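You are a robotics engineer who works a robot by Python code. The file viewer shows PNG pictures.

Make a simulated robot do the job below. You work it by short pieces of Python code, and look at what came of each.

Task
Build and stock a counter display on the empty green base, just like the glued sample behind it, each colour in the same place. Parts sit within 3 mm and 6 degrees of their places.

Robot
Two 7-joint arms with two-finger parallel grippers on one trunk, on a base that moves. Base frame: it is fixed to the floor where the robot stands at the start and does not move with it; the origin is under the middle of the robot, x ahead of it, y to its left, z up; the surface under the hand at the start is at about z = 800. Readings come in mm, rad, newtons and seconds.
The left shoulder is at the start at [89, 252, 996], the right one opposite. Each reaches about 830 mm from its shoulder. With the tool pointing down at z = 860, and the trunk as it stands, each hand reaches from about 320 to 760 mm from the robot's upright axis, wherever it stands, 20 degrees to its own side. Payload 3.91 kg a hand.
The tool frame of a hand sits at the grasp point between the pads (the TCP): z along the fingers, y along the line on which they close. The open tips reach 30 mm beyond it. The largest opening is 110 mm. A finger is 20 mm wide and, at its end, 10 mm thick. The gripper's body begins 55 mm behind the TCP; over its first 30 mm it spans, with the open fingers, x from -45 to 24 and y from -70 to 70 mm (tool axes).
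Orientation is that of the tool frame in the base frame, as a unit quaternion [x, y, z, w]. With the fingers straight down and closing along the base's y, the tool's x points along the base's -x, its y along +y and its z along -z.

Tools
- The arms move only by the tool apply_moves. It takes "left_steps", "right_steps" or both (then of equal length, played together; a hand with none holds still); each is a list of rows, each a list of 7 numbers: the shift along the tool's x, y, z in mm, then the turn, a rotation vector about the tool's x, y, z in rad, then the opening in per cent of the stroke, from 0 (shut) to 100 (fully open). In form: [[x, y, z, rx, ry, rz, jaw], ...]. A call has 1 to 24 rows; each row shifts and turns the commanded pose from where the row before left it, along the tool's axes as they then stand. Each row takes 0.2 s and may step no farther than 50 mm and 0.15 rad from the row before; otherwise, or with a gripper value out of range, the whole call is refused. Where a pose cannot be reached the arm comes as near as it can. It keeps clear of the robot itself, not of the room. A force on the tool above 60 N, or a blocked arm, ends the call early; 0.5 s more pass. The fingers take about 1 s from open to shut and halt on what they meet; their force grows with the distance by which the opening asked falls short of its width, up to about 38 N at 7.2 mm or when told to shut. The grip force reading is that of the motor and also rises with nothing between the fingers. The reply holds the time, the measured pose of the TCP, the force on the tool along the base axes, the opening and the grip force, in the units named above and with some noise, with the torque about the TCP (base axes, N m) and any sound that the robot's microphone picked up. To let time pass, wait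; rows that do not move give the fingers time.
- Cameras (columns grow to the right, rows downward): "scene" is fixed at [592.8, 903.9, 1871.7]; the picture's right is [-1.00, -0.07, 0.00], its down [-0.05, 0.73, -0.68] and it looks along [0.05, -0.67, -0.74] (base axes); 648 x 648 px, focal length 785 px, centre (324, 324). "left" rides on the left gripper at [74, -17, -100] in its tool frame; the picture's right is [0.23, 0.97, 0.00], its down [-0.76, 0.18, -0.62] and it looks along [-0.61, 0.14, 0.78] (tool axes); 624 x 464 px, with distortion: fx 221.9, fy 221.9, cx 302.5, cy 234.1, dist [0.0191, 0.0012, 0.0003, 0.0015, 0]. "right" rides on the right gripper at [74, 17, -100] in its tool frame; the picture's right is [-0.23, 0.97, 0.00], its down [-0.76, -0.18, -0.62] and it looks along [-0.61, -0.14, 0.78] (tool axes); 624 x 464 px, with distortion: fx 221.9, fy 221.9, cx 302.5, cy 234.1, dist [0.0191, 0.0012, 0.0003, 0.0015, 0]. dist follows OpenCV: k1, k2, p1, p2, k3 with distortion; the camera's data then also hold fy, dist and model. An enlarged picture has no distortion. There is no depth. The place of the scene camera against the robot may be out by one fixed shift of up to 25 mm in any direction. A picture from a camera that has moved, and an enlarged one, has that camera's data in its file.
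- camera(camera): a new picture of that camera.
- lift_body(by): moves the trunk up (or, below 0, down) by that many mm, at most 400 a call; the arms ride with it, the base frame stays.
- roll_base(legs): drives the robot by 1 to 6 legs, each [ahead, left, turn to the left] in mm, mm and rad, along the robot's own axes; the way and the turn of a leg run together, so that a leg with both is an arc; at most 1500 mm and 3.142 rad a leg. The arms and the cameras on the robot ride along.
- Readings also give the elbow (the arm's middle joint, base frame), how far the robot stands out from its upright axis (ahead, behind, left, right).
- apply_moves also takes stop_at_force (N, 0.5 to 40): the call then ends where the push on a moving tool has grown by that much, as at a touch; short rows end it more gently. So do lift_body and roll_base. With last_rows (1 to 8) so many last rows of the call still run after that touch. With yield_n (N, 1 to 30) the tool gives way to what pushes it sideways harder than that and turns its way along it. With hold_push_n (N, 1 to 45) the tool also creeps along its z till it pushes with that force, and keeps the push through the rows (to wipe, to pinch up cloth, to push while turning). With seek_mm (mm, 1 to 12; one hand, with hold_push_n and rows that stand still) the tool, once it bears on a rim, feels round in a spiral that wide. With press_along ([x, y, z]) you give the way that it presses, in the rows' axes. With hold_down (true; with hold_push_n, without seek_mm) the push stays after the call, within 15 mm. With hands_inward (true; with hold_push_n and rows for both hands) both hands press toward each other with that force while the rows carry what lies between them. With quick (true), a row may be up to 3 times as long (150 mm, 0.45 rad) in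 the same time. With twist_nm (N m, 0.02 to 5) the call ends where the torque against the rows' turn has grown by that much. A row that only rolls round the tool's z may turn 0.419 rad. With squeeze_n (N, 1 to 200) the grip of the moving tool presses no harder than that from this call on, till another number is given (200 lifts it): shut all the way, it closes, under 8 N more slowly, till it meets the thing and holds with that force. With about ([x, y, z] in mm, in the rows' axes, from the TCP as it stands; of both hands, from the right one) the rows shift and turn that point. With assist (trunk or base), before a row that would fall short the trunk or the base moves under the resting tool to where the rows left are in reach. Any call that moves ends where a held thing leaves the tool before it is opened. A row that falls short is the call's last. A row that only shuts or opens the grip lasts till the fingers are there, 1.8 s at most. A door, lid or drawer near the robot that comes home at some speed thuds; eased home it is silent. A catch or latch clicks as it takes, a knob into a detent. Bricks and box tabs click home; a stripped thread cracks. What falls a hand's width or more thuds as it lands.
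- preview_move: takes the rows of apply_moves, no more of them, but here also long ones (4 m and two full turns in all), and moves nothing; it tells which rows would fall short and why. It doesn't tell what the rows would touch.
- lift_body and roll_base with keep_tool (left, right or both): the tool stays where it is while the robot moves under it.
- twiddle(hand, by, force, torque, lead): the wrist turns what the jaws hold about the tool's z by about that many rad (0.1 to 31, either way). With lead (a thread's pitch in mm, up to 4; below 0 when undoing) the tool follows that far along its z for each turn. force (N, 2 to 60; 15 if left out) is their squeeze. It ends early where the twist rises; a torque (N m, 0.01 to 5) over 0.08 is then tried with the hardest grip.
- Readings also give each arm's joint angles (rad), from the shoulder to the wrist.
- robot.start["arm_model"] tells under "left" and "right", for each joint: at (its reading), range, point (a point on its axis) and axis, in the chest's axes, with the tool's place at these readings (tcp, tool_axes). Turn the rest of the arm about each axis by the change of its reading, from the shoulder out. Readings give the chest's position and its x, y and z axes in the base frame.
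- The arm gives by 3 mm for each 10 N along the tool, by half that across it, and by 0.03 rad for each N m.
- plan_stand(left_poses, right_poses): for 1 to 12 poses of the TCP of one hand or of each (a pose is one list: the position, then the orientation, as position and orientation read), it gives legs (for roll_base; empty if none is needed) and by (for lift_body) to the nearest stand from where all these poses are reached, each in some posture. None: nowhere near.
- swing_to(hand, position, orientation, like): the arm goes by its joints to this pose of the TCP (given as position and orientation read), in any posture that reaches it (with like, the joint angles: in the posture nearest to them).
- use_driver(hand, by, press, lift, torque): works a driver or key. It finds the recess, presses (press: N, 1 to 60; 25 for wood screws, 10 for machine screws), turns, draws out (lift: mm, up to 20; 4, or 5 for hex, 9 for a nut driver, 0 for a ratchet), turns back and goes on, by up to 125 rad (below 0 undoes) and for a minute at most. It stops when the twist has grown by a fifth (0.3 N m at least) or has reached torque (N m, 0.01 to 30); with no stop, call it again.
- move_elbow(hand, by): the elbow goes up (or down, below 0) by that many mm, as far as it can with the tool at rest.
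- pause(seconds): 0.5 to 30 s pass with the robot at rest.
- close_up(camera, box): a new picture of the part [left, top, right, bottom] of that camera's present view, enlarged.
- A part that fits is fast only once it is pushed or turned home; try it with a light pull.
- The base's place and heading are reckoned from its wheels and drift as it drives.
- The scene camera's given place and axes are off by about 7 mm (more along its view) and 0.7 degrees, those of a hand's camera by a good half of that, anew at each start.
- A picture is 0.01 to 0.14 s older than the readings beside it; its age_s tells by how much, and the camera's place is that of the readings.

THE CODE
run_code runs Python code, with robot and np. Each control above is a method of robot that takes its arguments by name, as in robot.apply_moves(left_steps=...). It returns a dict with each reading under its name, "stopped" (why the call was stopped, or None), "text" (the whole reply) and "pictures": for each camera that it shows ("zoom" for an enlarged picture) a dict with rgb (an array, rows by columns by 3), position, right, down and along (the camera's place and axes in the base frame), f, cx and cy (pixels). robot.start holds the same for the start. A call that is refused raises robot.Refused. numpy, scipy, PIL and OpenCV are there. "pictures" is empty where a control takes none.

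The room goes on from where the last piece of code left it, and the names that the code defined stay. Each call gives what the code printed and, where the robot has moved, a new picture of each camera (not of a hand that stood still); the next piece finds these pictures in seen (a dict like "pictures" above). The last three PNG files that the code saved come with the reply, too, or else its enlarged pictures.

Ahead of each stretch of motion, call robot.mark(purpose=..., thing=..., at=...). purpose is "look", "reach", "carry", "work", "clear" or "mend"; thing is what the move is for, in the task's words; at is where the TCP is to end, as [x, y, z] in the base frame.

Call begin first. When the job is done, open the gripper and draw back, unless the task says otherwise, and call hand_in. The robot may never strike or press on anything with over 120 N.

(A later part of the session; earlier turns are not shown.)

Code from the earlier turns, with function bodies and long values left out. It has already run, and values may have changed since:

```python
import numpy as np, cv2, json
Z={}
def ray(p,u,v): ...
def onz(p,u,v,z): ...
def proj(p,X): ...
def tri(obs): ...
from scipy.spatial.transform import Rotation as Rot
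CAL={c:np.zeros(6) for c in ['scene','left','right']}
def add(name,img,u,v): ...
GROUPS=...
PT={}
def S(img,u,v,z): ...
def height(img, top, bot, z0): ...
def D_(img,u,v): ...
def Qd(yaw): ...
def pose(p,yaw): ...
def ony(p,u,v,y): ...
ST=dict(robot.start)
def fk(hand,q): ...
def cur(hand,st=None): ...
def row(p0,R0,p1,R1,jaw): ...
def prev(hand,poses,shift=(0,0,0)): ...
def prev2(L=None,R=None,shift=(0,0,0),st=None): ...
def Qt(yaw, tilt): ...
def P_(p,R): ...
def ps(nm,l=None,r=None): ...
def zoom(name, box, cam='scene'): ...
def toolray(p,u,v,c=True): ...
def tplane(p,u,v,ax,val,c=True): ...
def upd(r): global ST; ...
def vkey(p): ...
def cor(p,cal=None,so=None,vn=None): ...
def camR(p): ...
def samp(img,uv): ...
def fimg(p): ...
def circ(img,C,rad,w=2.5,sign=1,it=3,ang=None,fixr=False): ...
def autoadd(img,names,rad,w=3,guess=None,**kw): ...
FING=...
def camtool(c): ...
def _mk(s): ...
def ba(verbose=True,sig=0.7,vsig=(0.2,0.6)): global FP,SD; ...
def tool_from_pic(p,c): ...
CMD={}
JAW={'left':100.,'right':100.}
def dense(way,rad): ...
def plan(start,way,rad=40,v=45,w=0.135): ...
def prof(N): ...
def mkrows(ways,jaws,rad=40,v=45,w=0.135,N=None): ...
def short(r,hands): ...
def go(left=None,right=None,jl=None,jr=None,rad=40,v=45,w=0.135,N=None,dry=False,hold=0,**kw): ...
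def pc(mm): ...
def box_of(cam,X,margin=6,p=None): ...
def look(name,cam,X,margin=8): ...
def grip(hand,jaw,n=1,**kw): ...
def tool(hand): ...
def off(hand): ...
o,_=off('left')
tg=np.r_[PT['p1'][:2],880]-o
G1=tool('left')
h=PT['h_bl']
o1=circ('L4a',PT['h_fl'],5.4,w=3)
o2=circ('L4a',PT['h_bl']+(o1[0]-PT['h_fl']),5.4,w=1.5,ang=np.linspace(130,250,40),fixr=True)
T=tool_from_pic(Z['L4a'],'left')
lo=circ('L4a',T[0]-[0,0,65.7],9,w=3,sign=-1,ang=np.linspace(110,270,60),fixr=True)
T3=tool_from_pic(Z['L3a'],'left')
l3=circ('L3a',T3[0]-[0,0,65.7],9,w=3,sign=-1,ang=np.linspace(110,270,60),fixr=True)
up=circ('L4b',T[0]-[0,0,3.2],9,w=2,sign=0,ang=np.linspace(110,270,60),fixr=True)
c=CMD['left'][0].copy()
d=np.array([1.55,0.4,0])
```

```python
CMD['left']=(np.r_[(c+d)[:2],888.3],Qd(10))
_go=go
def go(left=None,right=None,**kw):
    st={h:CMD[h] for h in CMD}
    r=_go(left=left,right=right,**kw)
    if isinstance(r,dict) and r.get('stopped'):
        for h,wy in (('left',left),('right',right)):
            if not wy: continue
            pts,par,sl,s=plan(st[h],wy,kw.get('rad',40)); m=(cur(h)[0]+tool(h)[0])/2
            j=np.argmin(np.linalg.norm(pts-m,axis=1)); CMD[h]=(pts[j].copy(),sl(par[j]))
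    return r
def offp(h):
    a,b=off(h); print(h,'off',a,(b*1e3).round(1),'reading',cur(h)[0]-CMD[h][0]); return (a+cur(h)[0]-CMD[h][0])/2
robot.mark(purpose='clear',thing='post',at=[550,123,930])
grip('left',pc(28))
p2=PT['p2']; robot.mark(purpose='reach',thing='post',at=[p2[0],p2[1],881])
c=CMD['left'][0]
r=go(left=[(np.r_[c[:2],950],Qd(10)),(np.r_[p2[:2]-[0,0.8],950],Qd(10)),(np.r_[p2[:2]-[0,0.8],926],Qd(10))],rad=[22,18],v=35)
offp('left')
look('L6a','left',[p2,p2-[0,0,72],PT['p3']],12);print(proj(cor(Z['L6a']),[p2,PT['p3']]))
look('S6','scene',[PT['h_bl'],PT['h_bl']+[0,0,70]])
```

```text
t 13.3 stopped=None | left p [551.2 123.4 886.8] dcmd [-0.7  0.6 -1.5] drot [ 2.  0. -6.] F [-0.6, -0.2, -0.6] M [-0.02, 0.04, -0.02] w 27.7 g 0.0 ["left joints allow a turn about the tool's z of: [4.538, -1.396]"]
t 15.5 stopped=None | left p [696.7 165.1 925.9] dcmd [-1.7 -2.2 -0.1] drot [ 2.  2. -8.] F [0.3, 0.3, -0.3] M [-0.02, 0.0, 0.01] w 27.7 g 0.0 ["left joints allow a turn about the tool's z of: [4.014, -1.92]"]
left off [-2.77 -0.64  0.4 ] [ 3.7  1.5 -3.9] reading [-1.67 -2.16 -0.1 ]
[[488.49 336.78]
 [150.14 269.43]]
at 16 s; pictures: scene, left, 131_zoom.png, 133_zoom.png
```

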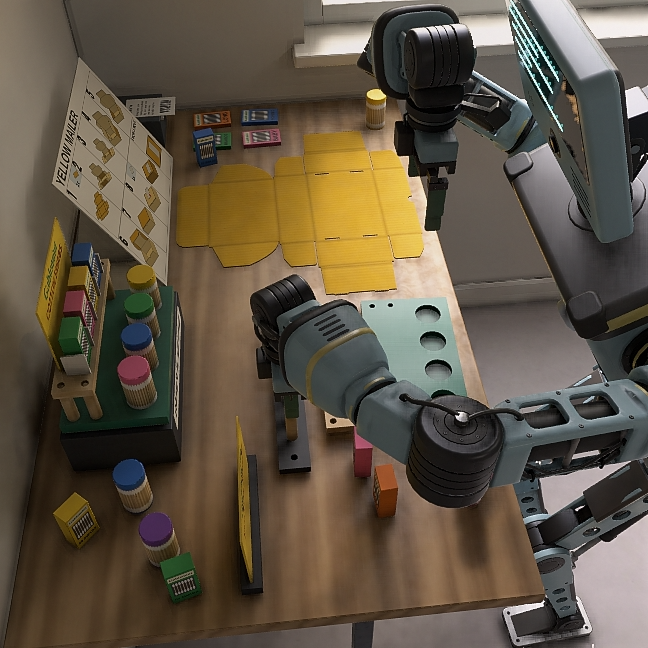

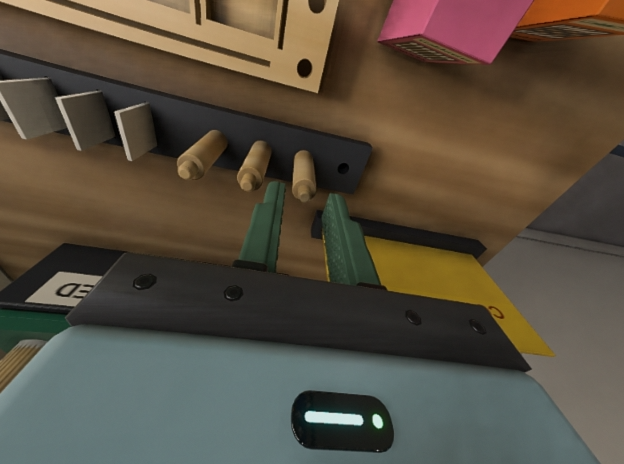

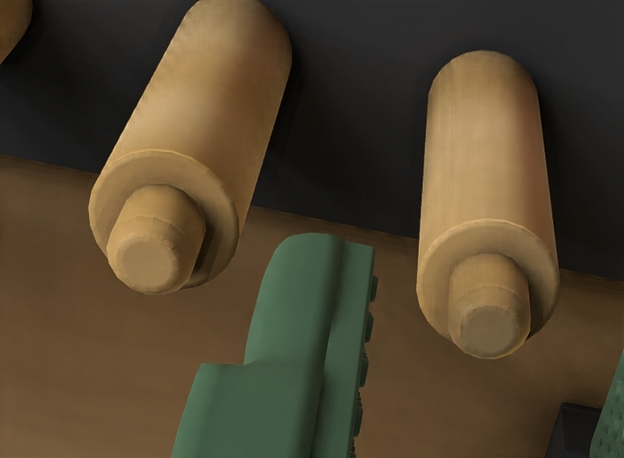

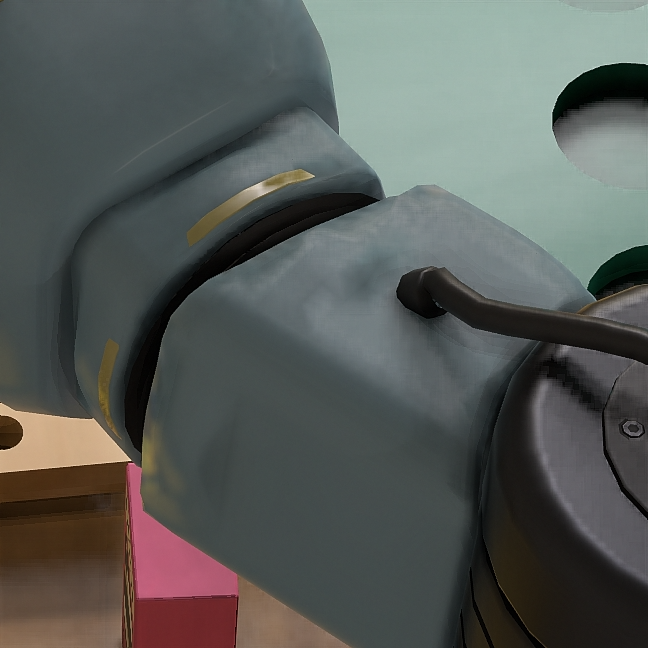

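```python
add('p2','L6a',486,331);add('p3','L6a',146,263)
def rel(img,u,v,z):
    p=Z[img]; return onz(cor(p),u,v,z)-tool_from_pic(p,p['cam'])[0]
d=rel('L6a',486,331,PT['p2'][2]); print(d)
c=CMD['left'][0]; tg=np.r_[c[:2]+d[:2],881.5]
r=go(left=[(tg+[0,0,25],Qd(10)),(tg,Qd(10))],rad=10,v=20)
o=offp('left'); grip('left',0); o=(o+offp('left'))/2
FOOT=CMD['left'][0][2]+o[2]-815.5; print('foot below tcp',FOOT)
assert 14<ST['left_grip_width']<20
h=PT['h_fl']; robot.mark(purpose='carry',thing='post',at=(h+[0,0,FOOT]).tolist())
# pass in front of the standing post (its top is at 895) with the foot clear of it
r=go(left=[(np.r_[CMD['left'][0][:2],945],Qd(10)),(np.r_[570,84,945],Qd(10)),(np.r_[h[0]+2,h[1]-12,935],Qd(10)),(np.r_[h[:2]-o[:2],912],Qd(10))],rad=[25,30,10],v=32,dry=True)
print(np.array(r['left'])[:,:3])
```

```text
[  2.17   0.86 -39.46]
t 16.7 stopped=None | left p [698.1 167.  880.4] dcmd [-2.4 -1.1 -1.1] drot [ 2.  0. -6.] F [0.1, -0.6, 0.7] M [0.0, -0.02, 0.01] w 27.7 g 0.0 ["left joints allow a turn about the tool's z of: [4.014, -1.92]"]
left off [-3.    0.26 -1.6 ] [ 0.5  3.1 -4.1] reading [-2.44 -1.12 -1.1 ]
t 17.3 stopped=None | left p [698.9 167.9 881.8] dcmd [-1.6 -0.2  0.3] drot [ 2.  0. -8.] F [0.3, -0.3, 0.0] M [-0.08, -0.05, 0.01] w 16.5 g 37.7 ["left joints allow a turn about the tool's z of: [4.014, -1.92]"]
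left off [-2.74  0.26  0.78] [ 1.1  0.7 -5. ] reading [-1.64 -0.22  0.3 ]
foot below tcp 65.59485318294855
11 rows: every row is in reach
[[  0.     0.   -10.87]
 [  0.     0.   -23.29]
 [ 10.59  -4.45 -26.74]
 [ 28.29 -11.89  -2.6 ]
 [ 28.62 -12.03   0.  ]
 [ 28.62 -12.03   0.  ]
 [ 28.87 -11.35   0.15]
 [ 30.35   1.62   2.78]
 [ 25.92  16.13   5.23]
 [  7.05  12.83  15.23]
 [ -1.07   4.98   9.6 ]]
at 17 s; pictures: scene, left
```

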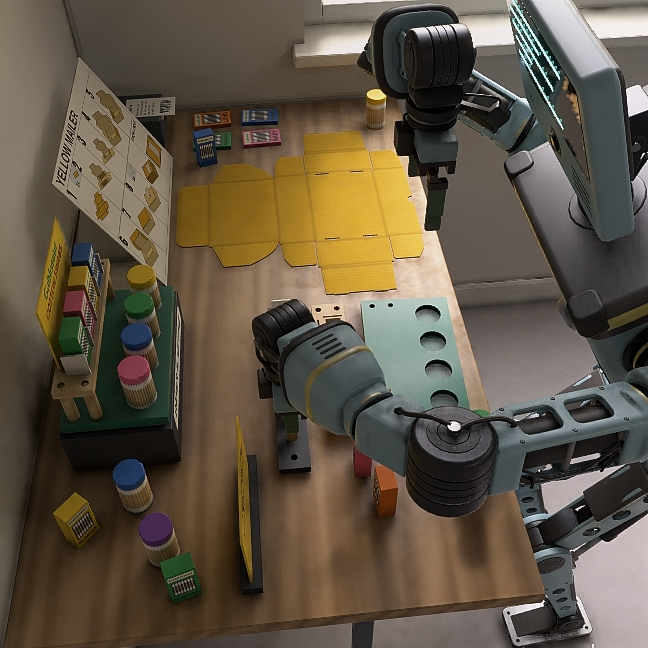

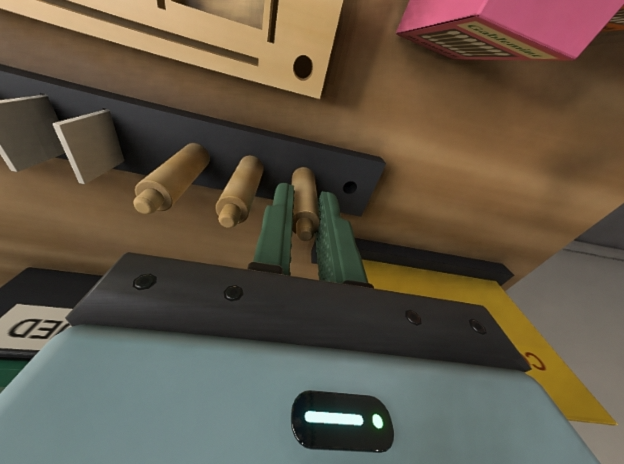

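```python
def post_err(hand,name,h,foot,yaw=10):
    T=tool(hand)[0]
    look(name,hand,[h,T-[0,0,foot]],16)
    lo=circ(name,T-[0,0,foot],9,w=3,sign=-1,ang=np.linspace(100,260,60)+yaw,fixr=True)
    o2=circ(name,h,5.35,w=2.5,ang=np.linspace(125,235,40)+yaw,fixr=True)
    print('foot',lo,lo[0]-T,'\nhole',o2,o2[0]-h); d=o2[0]-lo[0]; print('d',d); return d
r=go(left=[(np.r_[CMD['left'][0][:2],992],Qd(10)),(np.r_[h[:2]-o[:2],992],Qd(10)),(np.r_[h[:2]-o[:2],912],Qd(10))],rad=[60,22],v=36)
offp('left')
d=post_err('left','L7a',h,FOOT)
```

```text
t 20.1 stopped=None | left p [517.3 119.  912.7] dcmd [-1.7 -0.7  0.7] drot [ 2.  2. -6.] F [0.1, 0.6, 0.3] M [0.03, 0.02, 0.0] w 16.4 g 37.9 ["left joints allow a turn about the tool's z of: [4.538, -1.571]"]
left off [-2.16  0.63  0.44] [ 2.1  1.7 -4.9] reading [-1.66 -0.66  0.7 ]
foot (array([516.56, 120.17, 846.85]), np.float64(8.99967388831829), 0.046465215167650356, np.float64(0.8833333333333333)) [ -0.24  -0.12 -65.59] 
hole (array([514.82, 119.09, 822.89]), np.float64(5.349926377692862), 0.018796091838114797, np.float64(1.0)) [-1.69 -0.37  0.  ]
d [ -1.74  -1.08 -23.95]
at 20 s; pictures: scene, left, 147_zoom.png
```

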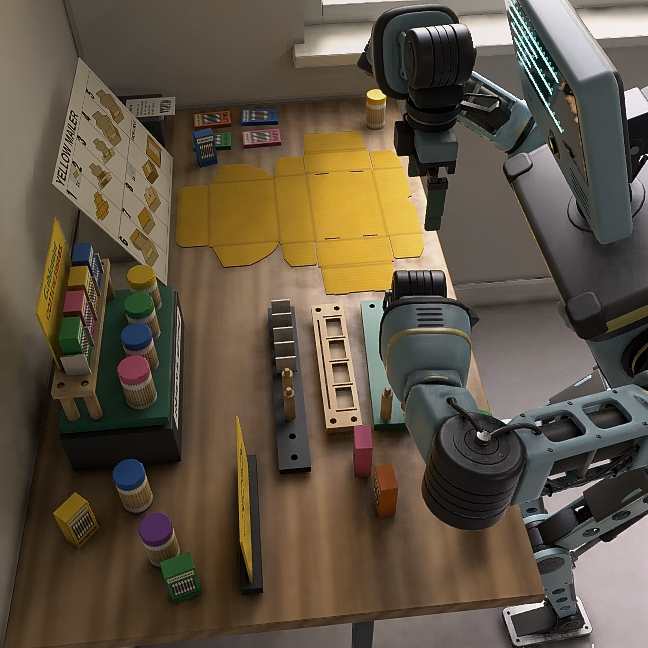

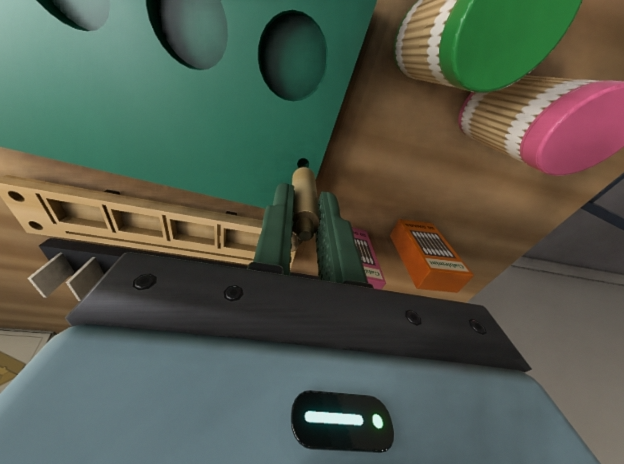

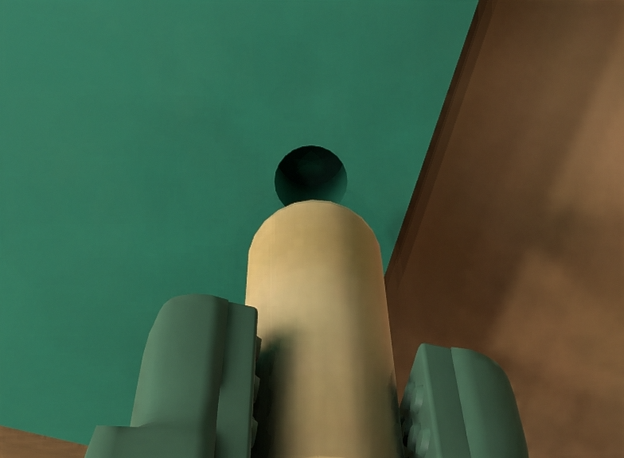

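```python
look('S7','scene',[PT['h_fr'],PT['h_br']])
for n in ('h_fr','h_br'): o_=circ('S7',PT[n],5.3); print(n,o_[0]-PT[n],o_[1:])
zoom('L7b',[130,0,350,160],'left')
for n in ('w3','w4'): o_=circ('L7b',PT[n],23.4,w=3); print(n,o_[0]-PT[n],o_[1:])
c=CMD['left'][0].copy(); d=np.array([-1.5,-1.0,0])
r=go(left=[(c+d+[0,0,-6],Qd(10)),(c+d+[0,0,-27],Qd(10))],rad=2,v=5,stop_at_force=6)
offp('left');print(tool('left')[0])
```

```text
h_fr [ 1.37 -0.01  0.  ] (np.float64(3.8652399486339424), 0.12591403327770884, np.float64(0.26666666666666666))
h_br [-0.19  0.    0.  ] (np.float64(5.253574609630445), 0.05846652007577959, np.float64(1.0))
w3 [-1.57  0.57  0.  ] (np.float64(23.062590099094297), 0.06712021624215984, np.float64(0.6222222222222222))
w4 [-1.41  0.    0.  ] (np.float64(23.0472074900882), 0.06506253717186249, np.float64(0.8666666666666667))
t 22.2 stopped=stopped in row 8 (left hand): the force on the tool changed by as much as was asked; the commanded pose now lies on the row's line, as far along as the tool got | left p [517.4 117.1 889. ] dcmd [-0.1 -1.6  4. ] drot [ 3. 12. -2.] F [-2.3, -0.3, 0.7] M [0.0, 0.13, 0.03] w 16.4 g 37.6 ["left joints allow a turn about the tool's z of: [4.538, -1.745]", "stopped in row 8 (left hand): the force on the tool changed by as much as was asked; the commanded pose now lies on the row's line, as far along as the tool got"]
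left off [-1.16  0.76 -0.65] [ 2.1 11.6 -4.6] reading [-0.06 -1.56  0.59]
[516.3  119.42 887.76]
at 22 s; pictures: scene, left, 150_zoom.png, 151_zoom.png
```

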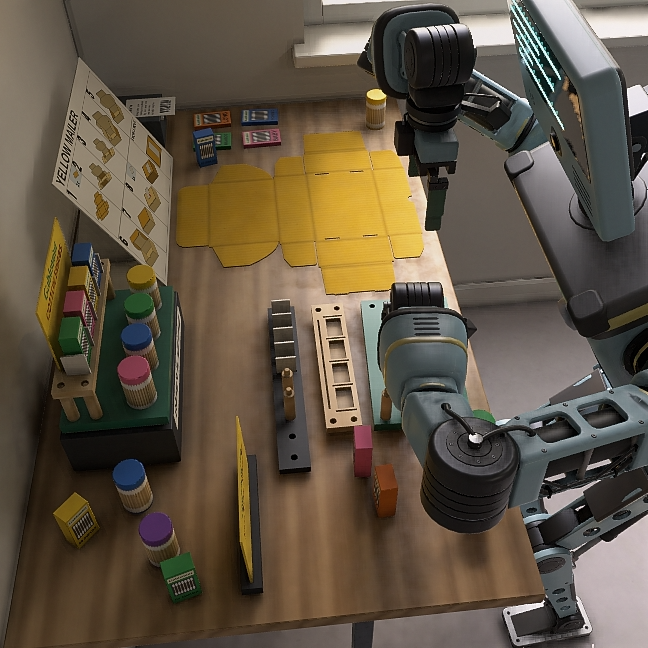

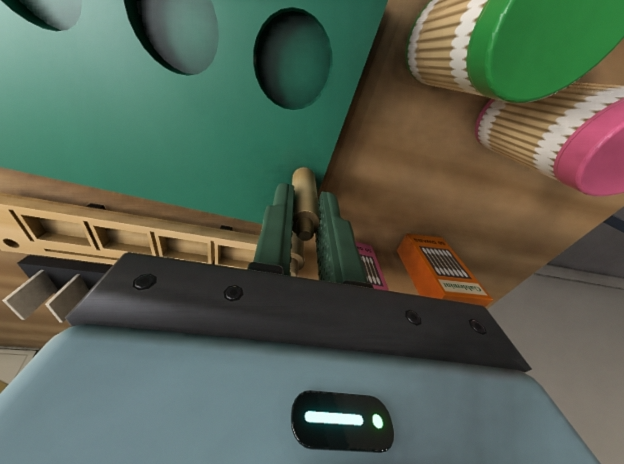

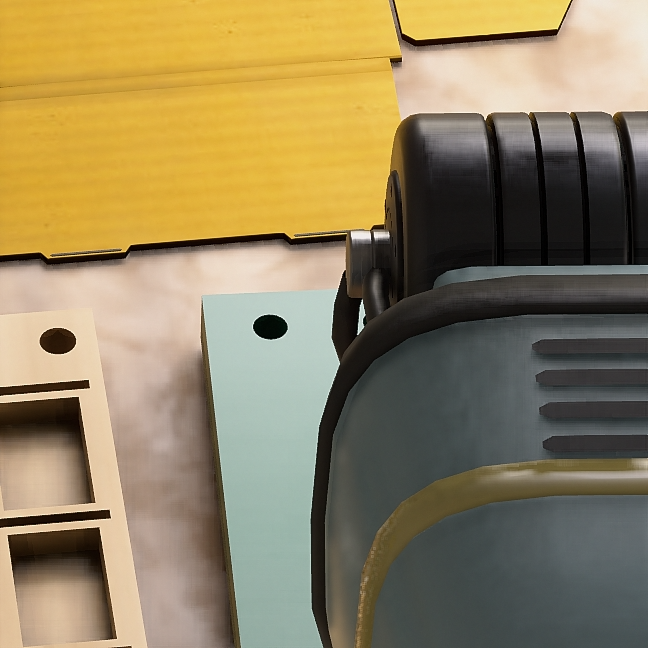

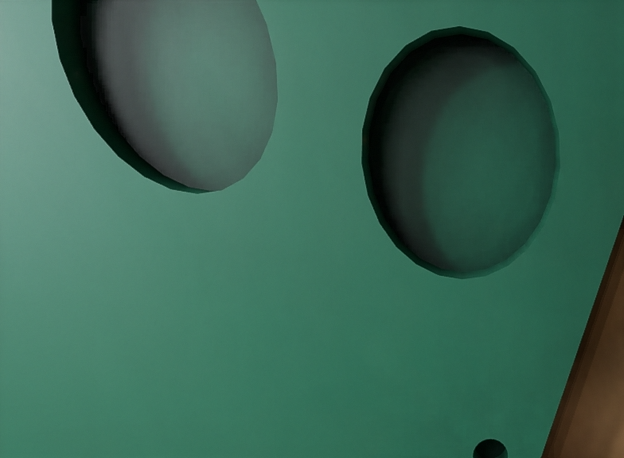

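```python
robot.mark(purpose='clear',thing='post',at=[430,280,1000])
grip('left',pc(28))
p3=PT['p3']; robot.mark(purpose='reach',thing='post',at=[p3[0],p3[1],881])
c=CMD['left'][0]
r=go(left=[(np.r_[c[:2],990],Qd(10)),([435,290,1010],Qd(5))],right=[([660,10,1150],Qd(10)),(np.r_[p3[:2],1000],Qd(10)),(np.r_[p3[:2],927],Qd(10))],jl=pc(75),jr=pc(28),rad=45,v=42,dry=True)
```

```text
t 22.8 stopped=None | left p [517.  118.1 888.1] dcmd [-0.5 -0.6 -0.3] drot [ 2.  2. -4.] F [0.2, -0.5, -0.1] M [0.0, -0.02, 0.0] w 28.7 g 0.0 ["left joints allow a turn about the tool's z of: [4.538, -1.745]"]
12 rows: every row is in reach
at 23 s; pictures: scene, left
```

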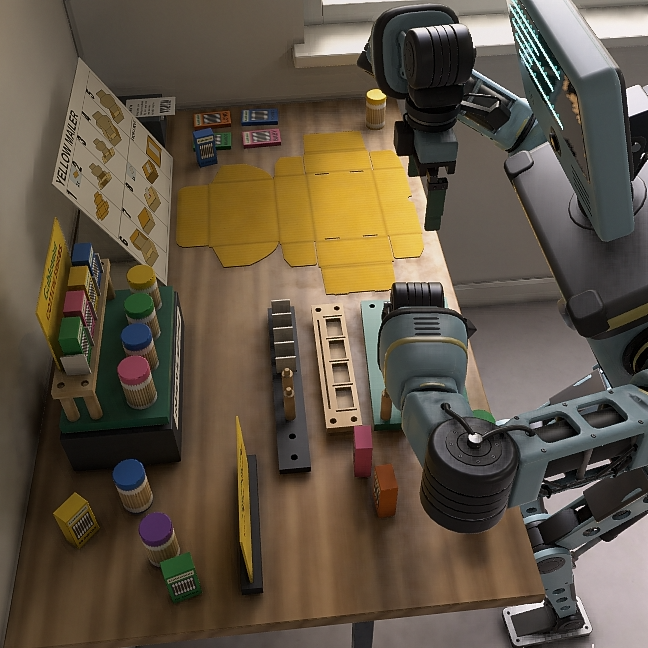

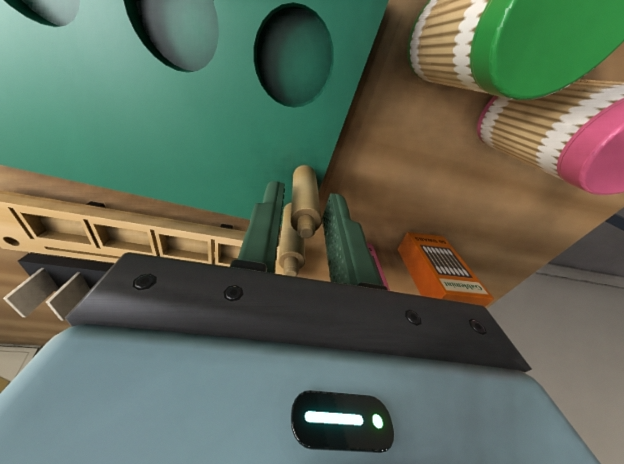

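```python
r=go(left=[(np.r_[c[:2],990],Qd(10)),([435,290,1010],Qd(5))],right=[([660,10,1150],Qd(10)),(np.r_[p3[:2],1000],Qd(10)),(np.r_[p3[:2],927],Qd(10))],jl=pc(75),jr=pc(28),rad=45,v=42)
offp('right');offp('left')
zoom('R8a',[200,125,350,236],'right');print(proj(cor(Z['R8a']),[PT['p3'],PT['p4']]))
look('L8a','left',[PT['h_bl'],PT['h_fl'],PT['h_bl']+[0,0,75],PT['h_fl']+[0,0,75],PT['d_bl']],12)
look('S8','scene',[PT['h_bl'],PT['h_fl']+[0,0,75]])
```

```text
t 25.7 stopped=None | left p [ 435.6  289.9 1011.6] dcmd [ 0.6 -0.1  1.6] drot [-0.  6.  1.] F [0.6, -0.3, -1.1] M [-0.02, -0.01, 0.02] w 75.3 g 0.0 | right p [706.6 129.1 926. ] dcmd [ 1.4  0.2 -1. ] drot [-2. -0. -4.] F [-0.3, 0.2, 0.4] M [0.01, 0.03, -0.01] w 28.3 g 0.1 ["left joints allow a turn about the tool's z of: [4.363, -1.745]", "right joints allow a turn about the tool's z of: [5.061, -0.873]"]
right off [ 0.99  1.49 -0.27] [-5.1 -0.1 -4. ] reading [ 1.36  0.17 -1.  ]
left off [-0.47  0.44  0.4 ] [3.1 3.8 1.1] reading [ 0.6 -0.1  1.6]
[[430.92 277.17]
 [213.3  324.69]]
at 26 s; pictures: scene, right, left, 165_zoom.png, 167_zoom.png, 169_zoom.png
```

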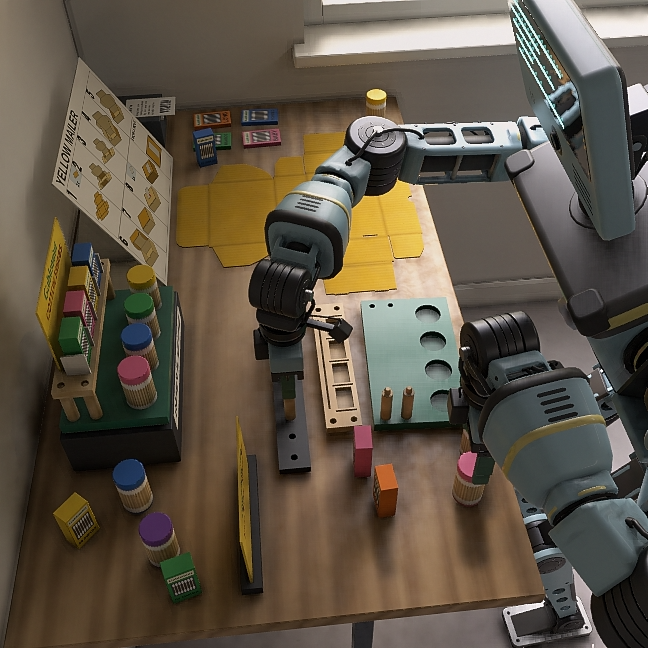

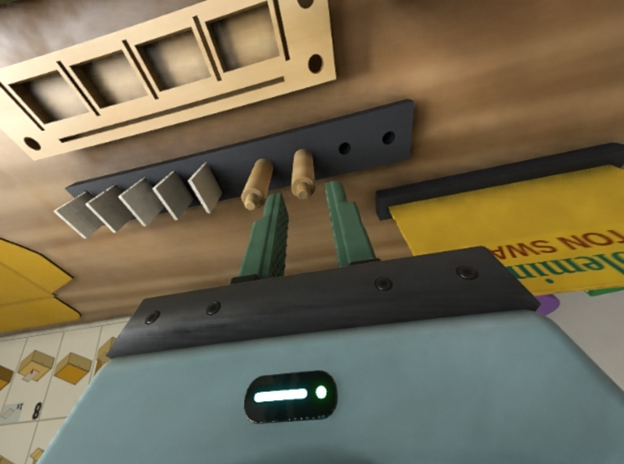

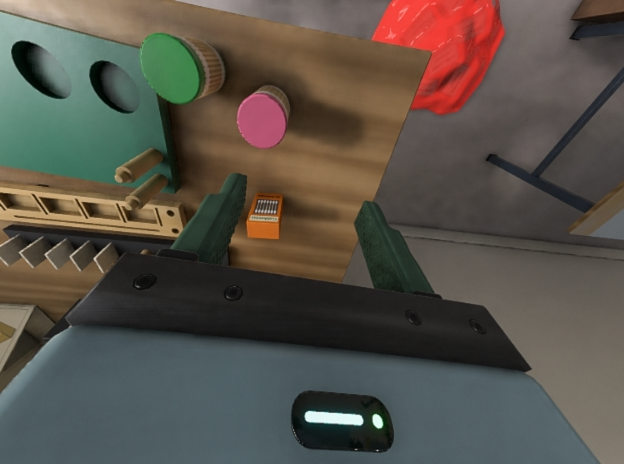

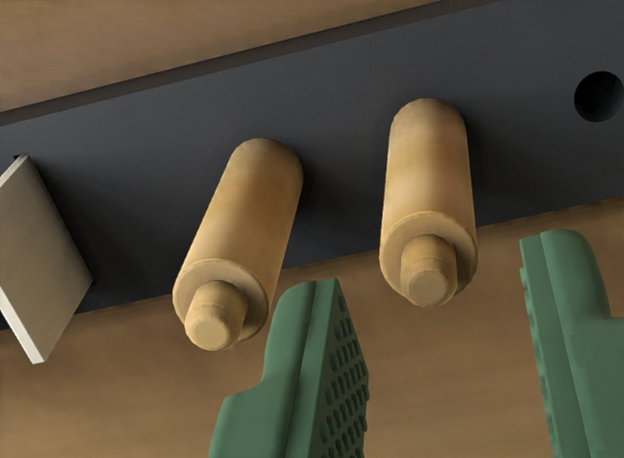

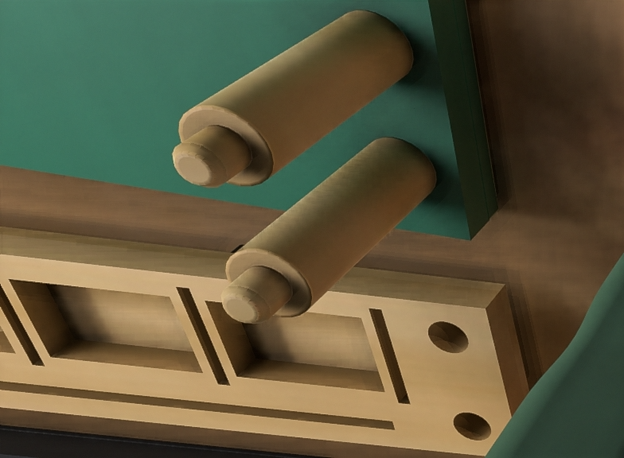

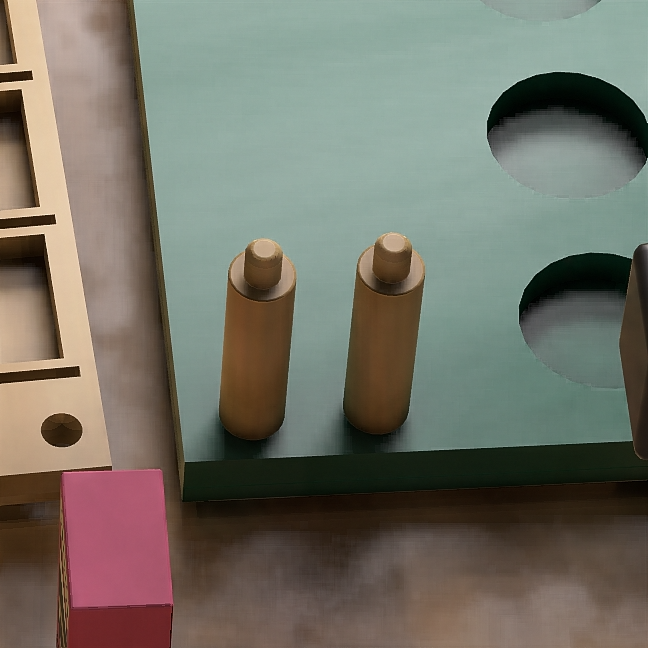

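```python
add('p3','R8a',429,288);add('p4','R8a',210,332)
FING['right']+=[('R8a',336,278,1,-1),('R8a',368,378,-1,-1),('R8a',520,239,1,1)]
zoom('R8b',[220,0,350,96],'right');zoom('R8c',[0,70,130,170],'right')
autoadd('R8b',['d_bl'],5.65);autoadd('R8c',['d_br'],5.65);autoadd('L8a',['d_fl','d_bl'],5.6)
autoadd('L4a',['h_fl'],5.35)
add('t_bl','S8',263.5,247);add('t_bl','L8a',237,305);add('t_fl','S8',394,241.5);add('t_fl','L8a',194,168);GROUPS.append(['t_bl','t_fl'])
ba(['p3','p4','h_bl','h_fl','t_bl','t_fl','h_fr','h_br','d_bl'],vsig=(0.6,1.0))
print(rel('R8a',429,288,PT['p3'][2]))
```

```text
R8b d_bl d [ 0.57 -1.26] dia 10.36 rms 0.13 inl 0.90 
R8c d_br d [ 0.76 -0.25] dia 11.13 rms 0.04 inl 1.00 
L8a d_fl d [-1.98  1.3 ] dia 11.07 rms 0.06 inl 1.00 
L8a d_bl d [-2.05  1.12] dia 11.03 rms 0.07 inl 1.00 
L4a h_fl d [-0.46 -0.34] dia 10.59 rms 0.02 inl 1.00 
cost 88.0 n 356 fp [ 9.79  0.76 29.97] stands {0: [1.0, -0.6, -1.9], 1: [0.0, 0.0, 0.0]}
scene [ 15.22 -12.72  17.92  -0.26 -11.56   7.25] +- [2.12 1.71 1.93 1.17 1.68 1.59]
left [-2.05 -0.76  1.4  -3.46  4.32  1.94] +- [0.25 0.63 0.95 1.59 1.36 1.4 ]
right [-2.85  0.43 -2.71 -3.38  4.1  -0.9 ] +- [0.29 0.64 0.96 1.68 1.57 1.46]
view noise rms [0.42 0.49 0.26 0.45 0.39 0.58]
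worst [('dc_fl', 'L1b', [-1.2, 0.5]), ('finger', 'L2a', [0.2, -1.1]), ('b_br', 'L0a', [-0.5, -0.9]), ('b_br', 'R0a', [-0.4, 0.9]), ('b_fr', 'R0a', [-0.3, 1.0]), ('b_br', 'L1a', [1.0, -0.2]), ('p3', 'R1c', [0.6, 0.6]), ('p4', 'L1b', [-0.7, 0.5])]
p3 [705.5  128.49 886.61] [0.6  0.36 1.19]
p4 [712.71  89.17 886.71] [0.61 0.38 1.19]
h_bl [549.89 123.21 822.21] [0.53 0.38 1.22]
h_fl [516.26 119.1  822.2 ] [0.51 0.39 1.22]
t_bl [549.9  122.11 894.04] [0.54 0.47 1.24]
t_fl [516.45 118.65 894.11] [0.52 0.49 1.24]
h_fr [ 547.04 -128.54  822.2 ] [0.68 0.59 1.22]
h_br [ 580.7  -124.36  822.21] [0.69 0.57 1.22]
d_bl [634.51 141.06 826.22] [0.54 0.35 1.22]
[ -0.09  -1.71 -40.12]
at 26 s; pictures: 171_zoom.png, 172_zoom.png
```

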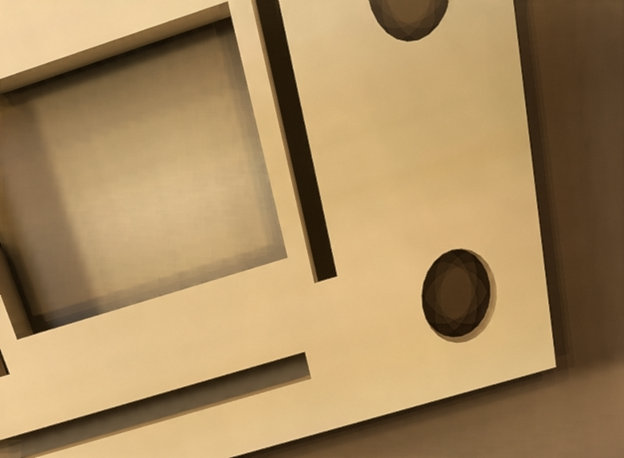

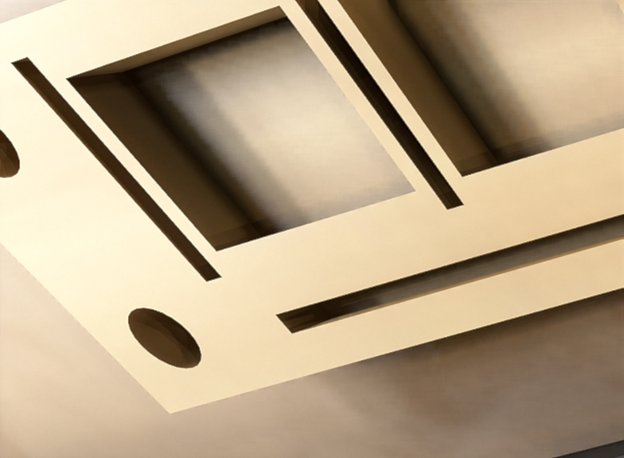

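```python
add('d_bl','R8b',459.5,295.5)
def toolc(p):
    c=p['cam']; q=cor(p); t,R=camtool(c); t=t+R@CAL[c][:3]; R=R@Rot.from_rotvec(CAL[c][3:]).as_matrix()
    Rt=np.stack([q['right'],q['down'],q['along']],1)@R.T
    return q['position']-Rt@t, Rot.from_matrix(Rt)
def rel(img,u,v,z): return onz(cor(Z[img]),u,v,z)-toolc(Z[img])[0]
ba(False,vsig=(0.6,1.0))
d=rel('R8a',429,288,PT['p3'][2]); print(d,toolc(Z['R8a'])[0])
c=CMD['right'][0]; tg=np.r_[c[:2]+d[:2],881]
r=go(right=[(tg+[0,0,25],Qd(10)),(tg,Qd(10))],rad=10,v=20)
o=offp('right'); grip('right',0); o=(o+offp('right'))/2
ZR=PT['p3'][2]-71.6
FOOT=CMD['right'][0][2]+o[2]-ZR; print('foot below tcp',FOOT)
assert 14<ST['right_grip_width']<20
h=PT['h_br']; robot.mark(purpose='carry',thing='post',at=(h+[0,0,FOOT]).tolist())
c=CMD['right'][0]
r=go(right=[(np.r_[c[:2],945],Qd(10)),(np.r_[640,70,950],Qd(10)),(np.r_[h[:2]-o[:2],945],Qd(10)),(np.r_[h[:2]-o[:2],911],Qd(10))],rad=[28,50,22],v=40)
offp('right')
d=post_err('right','R9a',h,FOOT)
look('S9','scene',[h,h+[0,0,30]]); print(proj(cor(Z['S9']),[h,h-d]))
```

```text
cost 81.5 n 356 fp [ 9.79  0.75 29.98] stands {0: [1.0, -0.5, -1.9], 1: [0.0, 0.0, 0.0]}
scene [ 15.3  -12.48  18.16  -0.13 -11.62   7.37] +- [2.12 1.7  1.92 1.16 1.68 1.59]
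left [-2.04 -0.84  1.42 -3.9   4.27  2.13] +- [0.25 0.63 0.95 1.59 1.36 1.39]
right [-2.88  0.47 -2.64 -3.09  4.32 -1.17] +- [0.29 0.64 0.96 1.67 1.57 1.46]
view noise rms [0.43 0.53 0.26 0.38 0.36 0.55]
worst [('dc_fl', 'L1b', [-1.3, 0.5]), ('finger', 'L2a', [0.2, -1.1]), ('b_br', 'L0a', [-0.5, -0.9]), ('b_br', 'R0a', [-0.4, 0.9]), ('b_fr', 'R0a', [-0.3, 0.9]), ('b_br', 'L1a', [0.9, -0.1]), ('dc_fl', 'R1b', [0.0, -0.8]), ('pk3', 'L1b', [0.2, 0.8])]
[  0.51  -1.94 -39.07] [705.5  130.53 925.59]
t 26.9 stopped=None | right p [706.1 127.5 879.6] dcmd [ 0.3  0.5 -1.4] drot [-2. -0. -4.] F [-1.0, -0.2, 0.8] M [-0.01, 0.02, 0.0] w 28.3 g 0.2 ["right joints allow a turn about the tool's z of: [5.061, -0.873]"]
right off [ 0.5   2.08 -0.46] [-2.  -0.4 -4.9] reading [ 0.35  0.51 -1.4 ]
t 27.4 stopped=None | right p [705.9 128.4 879.7] dcmd [ 0.1  1.4 -1.3] drot [-2. -0. -4.] F [-0.1, 0.6, 0.0] M [0.03, 0.01, -0.01] w 16.6 g 37.8 ["right joints allow a turn about the tool's z of: [5.061, -0.873]"]
right off [-1.03  1.16 -0.9 ] [-3.6 -1.2 -5.6] reading [ 0.15  1.41 -1.3 ]
foot below tcp 65.06824809727868
t 30.2 stopped=None | right p [ 583.4 -126.2  912.3] dcmd [ 2.7 -0.7  1.3] drot [-2. -0. -2.] F [0.1, 0.6, -0.4] M [0.0, 0.02, 0.02] w 16.6 g 38.7 ["right joints allow a turn about the tool's z of: [4.712, -1.222]"]
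right off [1.25 0.19 1.61] [-3.7  1.4 -4.1] reading [ 2.67 -0.67  1.3 ]
foot (array([ 581.75, -125.39,  847.55]), np.float64(9.00008114214099), 0.031555112250991814, np.float64(0.7)) [ -0.24  -0.05 -65.07] 
hole (array([ 579.41, -124.93,  822.22]), np.float64(5.3499444963811165), 0.021208544280080642, np.float64(1.0)) [-1.32 -0.69  0.  ]
d [ -2.34   0.46 -25.32]
[[322.04 358.19]
 [317.01 298.92]]
at 30 s; pictures: scene, right, 183_zoom.png, 185_zoom.png
```

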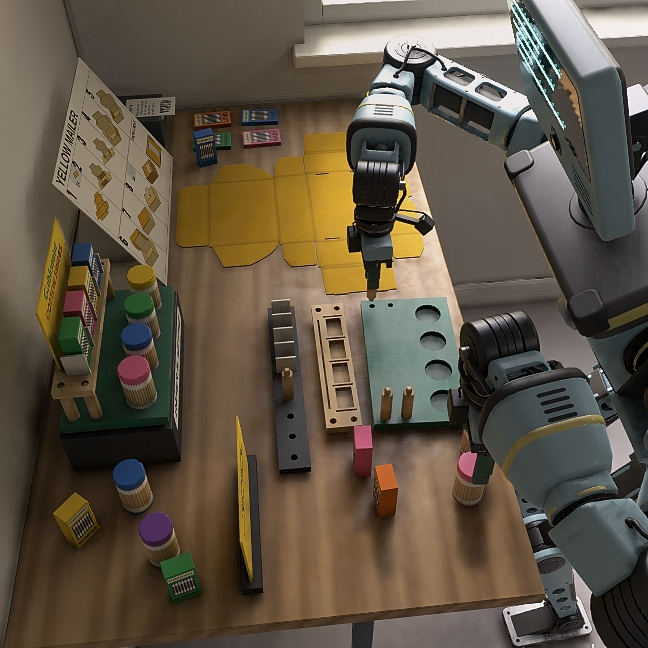

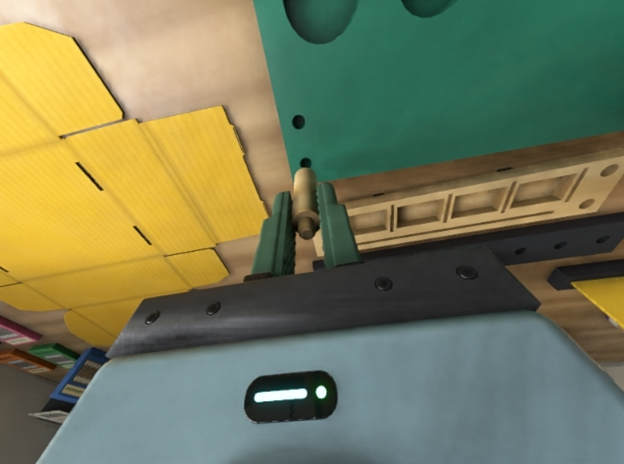

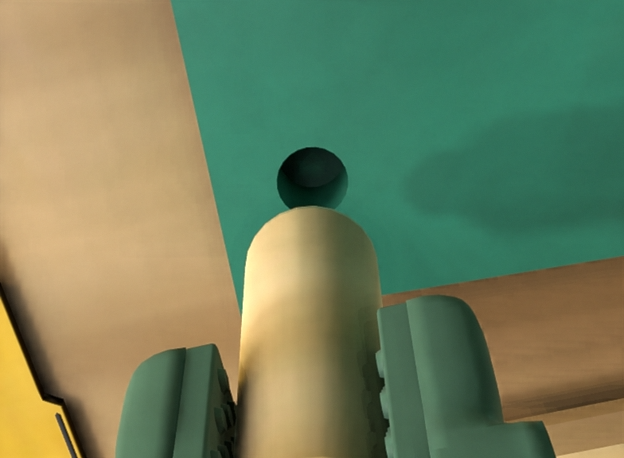

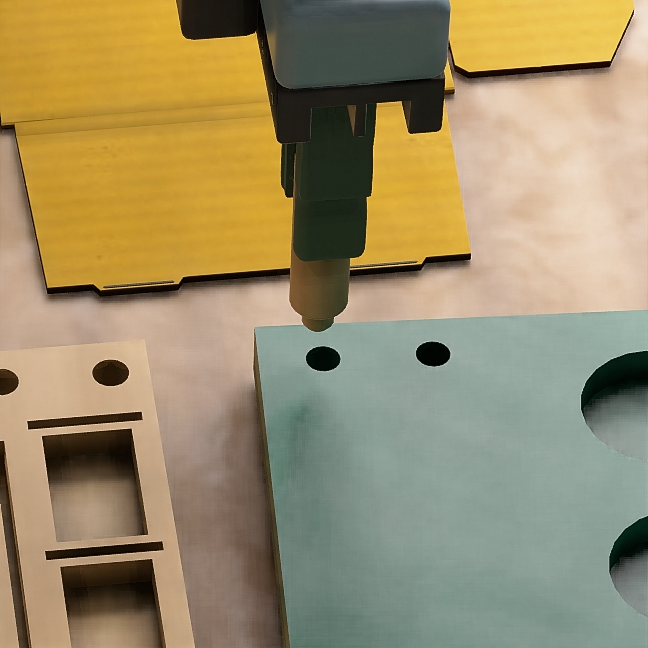

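```python
c=CMD['right'][0].copy(); d=np.array([-2.25,0.45,0])
r=go(right=[(c+d+[0,0,-7],Qd(10)),(c+d+[0,0,-28],Qd(10))],rad=2,v=5,stop_at_force=6)
offp('right');z=(tool('right')[0][2]+cur('right')[0][2])/2; print('seat gap',z-FOOT-h[2])
assert abs(z-FOOT-h[2])<1.8
robot.mark(purpose='clear',thing='post',at=[h[0],h[1],950])
grip('right',pc(28))
p4=PT['p4']; robot.mark(purpose='reach',thing='post',at=[p4[0],p4[1],881])
c=CMD['right'][0]
r=go(right=[(np.r_[c[:2],955],Qd(10)),(np.r_[p4[:2]-[0,1.2],955],Qd(10)),(np.r_[p4[:2]-[0,1.2],927],Qd(10))],rad=[28,22],v=40)
offp('right')
zoom('R10a',[200,125,350,236],'right');print(proj(cor(Z['R10a']),[PT['p4']]))
zoom('R10b',[110,120,270,240],'right')
```

```text
t 32.4 stopped=stopped in row 8 (right hand): the force on the tool changed by as much as was asked; the commanded pose now lies on the row's line, as far along as the tool got | right p [ 579.5 -126.3  887. ] dcmd [ 1.  -1.2  4. ] drot [-5. -7. -4.] F [1.6, 0.9, 1.7] M [-0.05, -0.06, -0.02] w 16.6 g 38.5 ["right joints allow a turn about the tool's z of: [4.712, -1.222]", "stopped in row 8 (right hand): the force on the tool changed by as much as was asked; the commanded pose now lies on the row's line, as far along as the tool got"]
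right off [ 1.06  0.43 -0.48] [-6.9 -6.4 -5.3] reading [ 1.02 -1.22  0.1 ]
seat gap -0.5856822133051764
t 33.0 stopped=None | right p [ 578.  -125.1  887.4] dcmd [-0.5 -0.   0.5] drot [ 4.  4. -2.] F [-0.6, -0.5, 0.8] M [0.03, 0.03, 0.0] w 27.6 g 0.2 ["right joints allow a turn about the tool's z of: [4.712, -1.222]"]
t 35.4 stopped=None | right p [714.   89.4 927.6] dcmd [1.3 1.5 0.6] drot [-0.  4. -2.] F [0.4, 0.2, -0.4] M [-0.04, -0.02, -0.03] w 27.6 g 0.0 ["right joints allow a turn about the tool's z of: [5.061, -0.873]"]
right off [1.24 1.02 0.18] [-2.4  3.1 -3.2] reading [1.32 1.46 0.6 ]
[[440.09 274.91]]
at 35 s; pictures: scene, right, 196_zoom.png, 197_zoom.png
```

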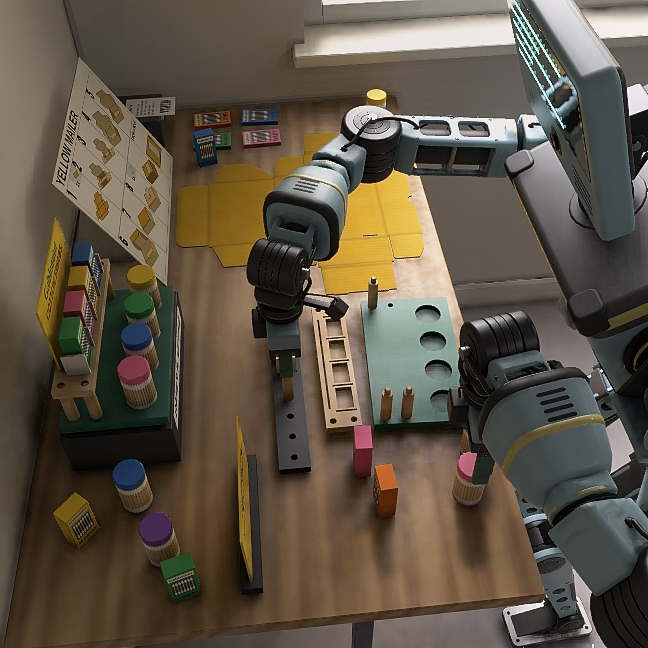

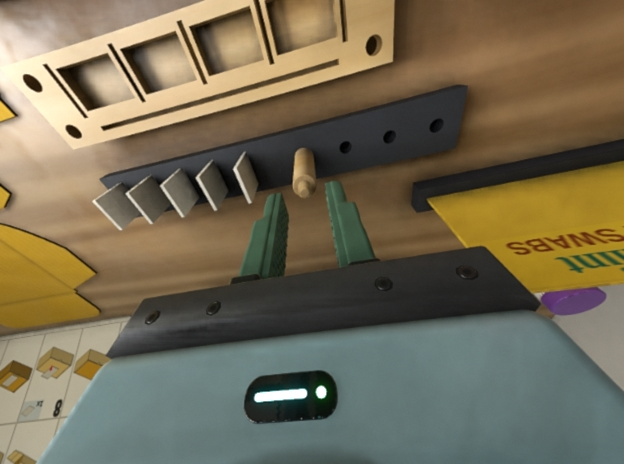

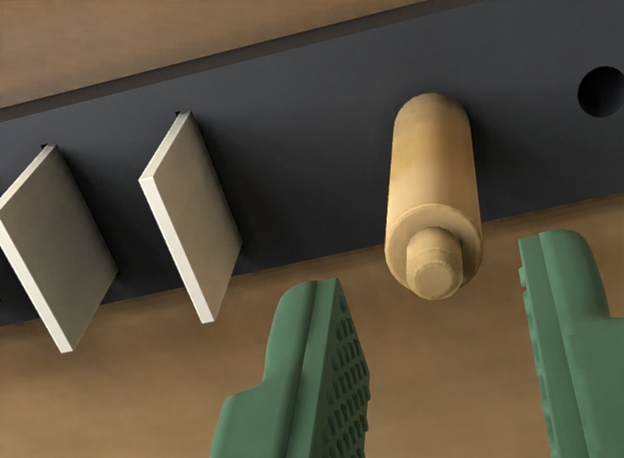

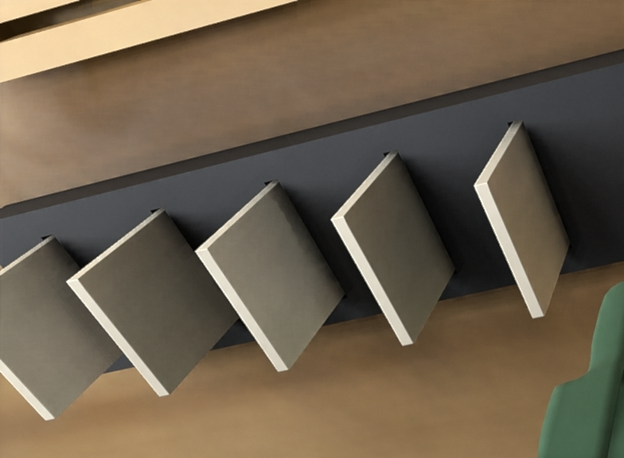

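```python
d=rel('R10a',434,279.5,PT['p4'][2]); print(d)
zoom('R10c',[190,0,410,110],'right'); zoom('R10d',[0,20,200,160],'right')
c=CMD['right'][0]; tg=np.r_[c[:2]+d[:2],880.5]
r=go(right=[(tg+[0,0,25],Qd(10)),(tg,Qd(10))],rad=10,v=20)
o=offp('right'); grip('right',0); o=(o+offp('right'))/2
FOOT=CMD['right'][0][2]+o[2]-ZR; print('foot below tcp',FOOT)
assert 14<ST['right_grip_width']<20
h=PT['h_fr']; robot.mark(purpose='carry',thing='post',at=(h+[0,0,FOOT]).tolist())
c=CMD['right'][0]
r=go(right=[(np.r_[c[:2],950],Qd(10)),(np.r_[560,-30,955],Qd(10)),(np.r_[h[:2]-o[:2],945],Qd(10)),(np.r_[h[:2]-o[:2],909],Qd(10))],rad=[32,60,20],v=40)
offp('right')
d=post_err('right','R11a',h,FOOT)
look('S11','scene',[h,h+[0,0,30]]); print(proj(cor(Z['S11']),[h,h-d]))
```

```text
[ -0.41  -0.91 -40.57]
t 36.6 stopped=None | right p [712.3  87.5 881. ] dcmd [0.  0.5 0.5] drot [-0.  2. -2.] F [-0.5, 0.1, 0.1] M [-0.03, -0.02, 0.05] w 27.6 g 0.1 ["right joints allow a turn about the tool's z of: [5.061, -0.873]"]
right off [-0.25  0.9   0.34] [-1.9  0.9 -4.2] reading [0.03 0.47 0.5 ]
t 37.2 stopped=None | right p [712.3  87.5 881. ] dcmd [0.  0.5 0.5] drot [ 0. -2. -2.] F [0.6, 0.6, -1.1] M [0.03, 0.05, 0.04] w 16.7 g 38.0 ["right joints allow a turn about the tool's z of: [5.061, -0.873]"]
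right off [-0.23  0.86  0.35] [-1.3  0.8 -4.2] reading [0.03 0.47 0.5 ]
foot below tcp 66.00519846297004
t 40.0 stopped=None | right p [ 546.8 -129.4  908.7] dcmd [-0.4 -0.3 -0.3] drot [ 0.  0. -2.] F [0.5, 0.0, 0.2] M [0.0, -0.03, 0.0] w 16.7 g 37.9 ["right joints allow a turn about the tool's z of: [4.712, -1.222]"]
right off [-0.21  2.01 -1.43] [-2.5  0.5 -4.9] reading [-0.37 -0.31 -0.3 ]
foot (array([ 547.66, -126.86,  841.57]), np.float64(8.999630582338275), 0.03838451295045638, np.float64(0.8333333333333334)) [  0.7    0.22 -66.01] 
hole (array([ 546.19, -128.27,  822.22]), np.float64(5.349943751781481), 0.01734879488503743, np.float64(1.0)) [-0.88  0.15  0.  ]
d [ -1.47  -1.41 -19.35]
[[321.65 358.15]
 [319.82 317.15]]
at 40 s; pictures: scene, right, 200_zoom.png, 211_zoom.png, 213_zoom.png
```

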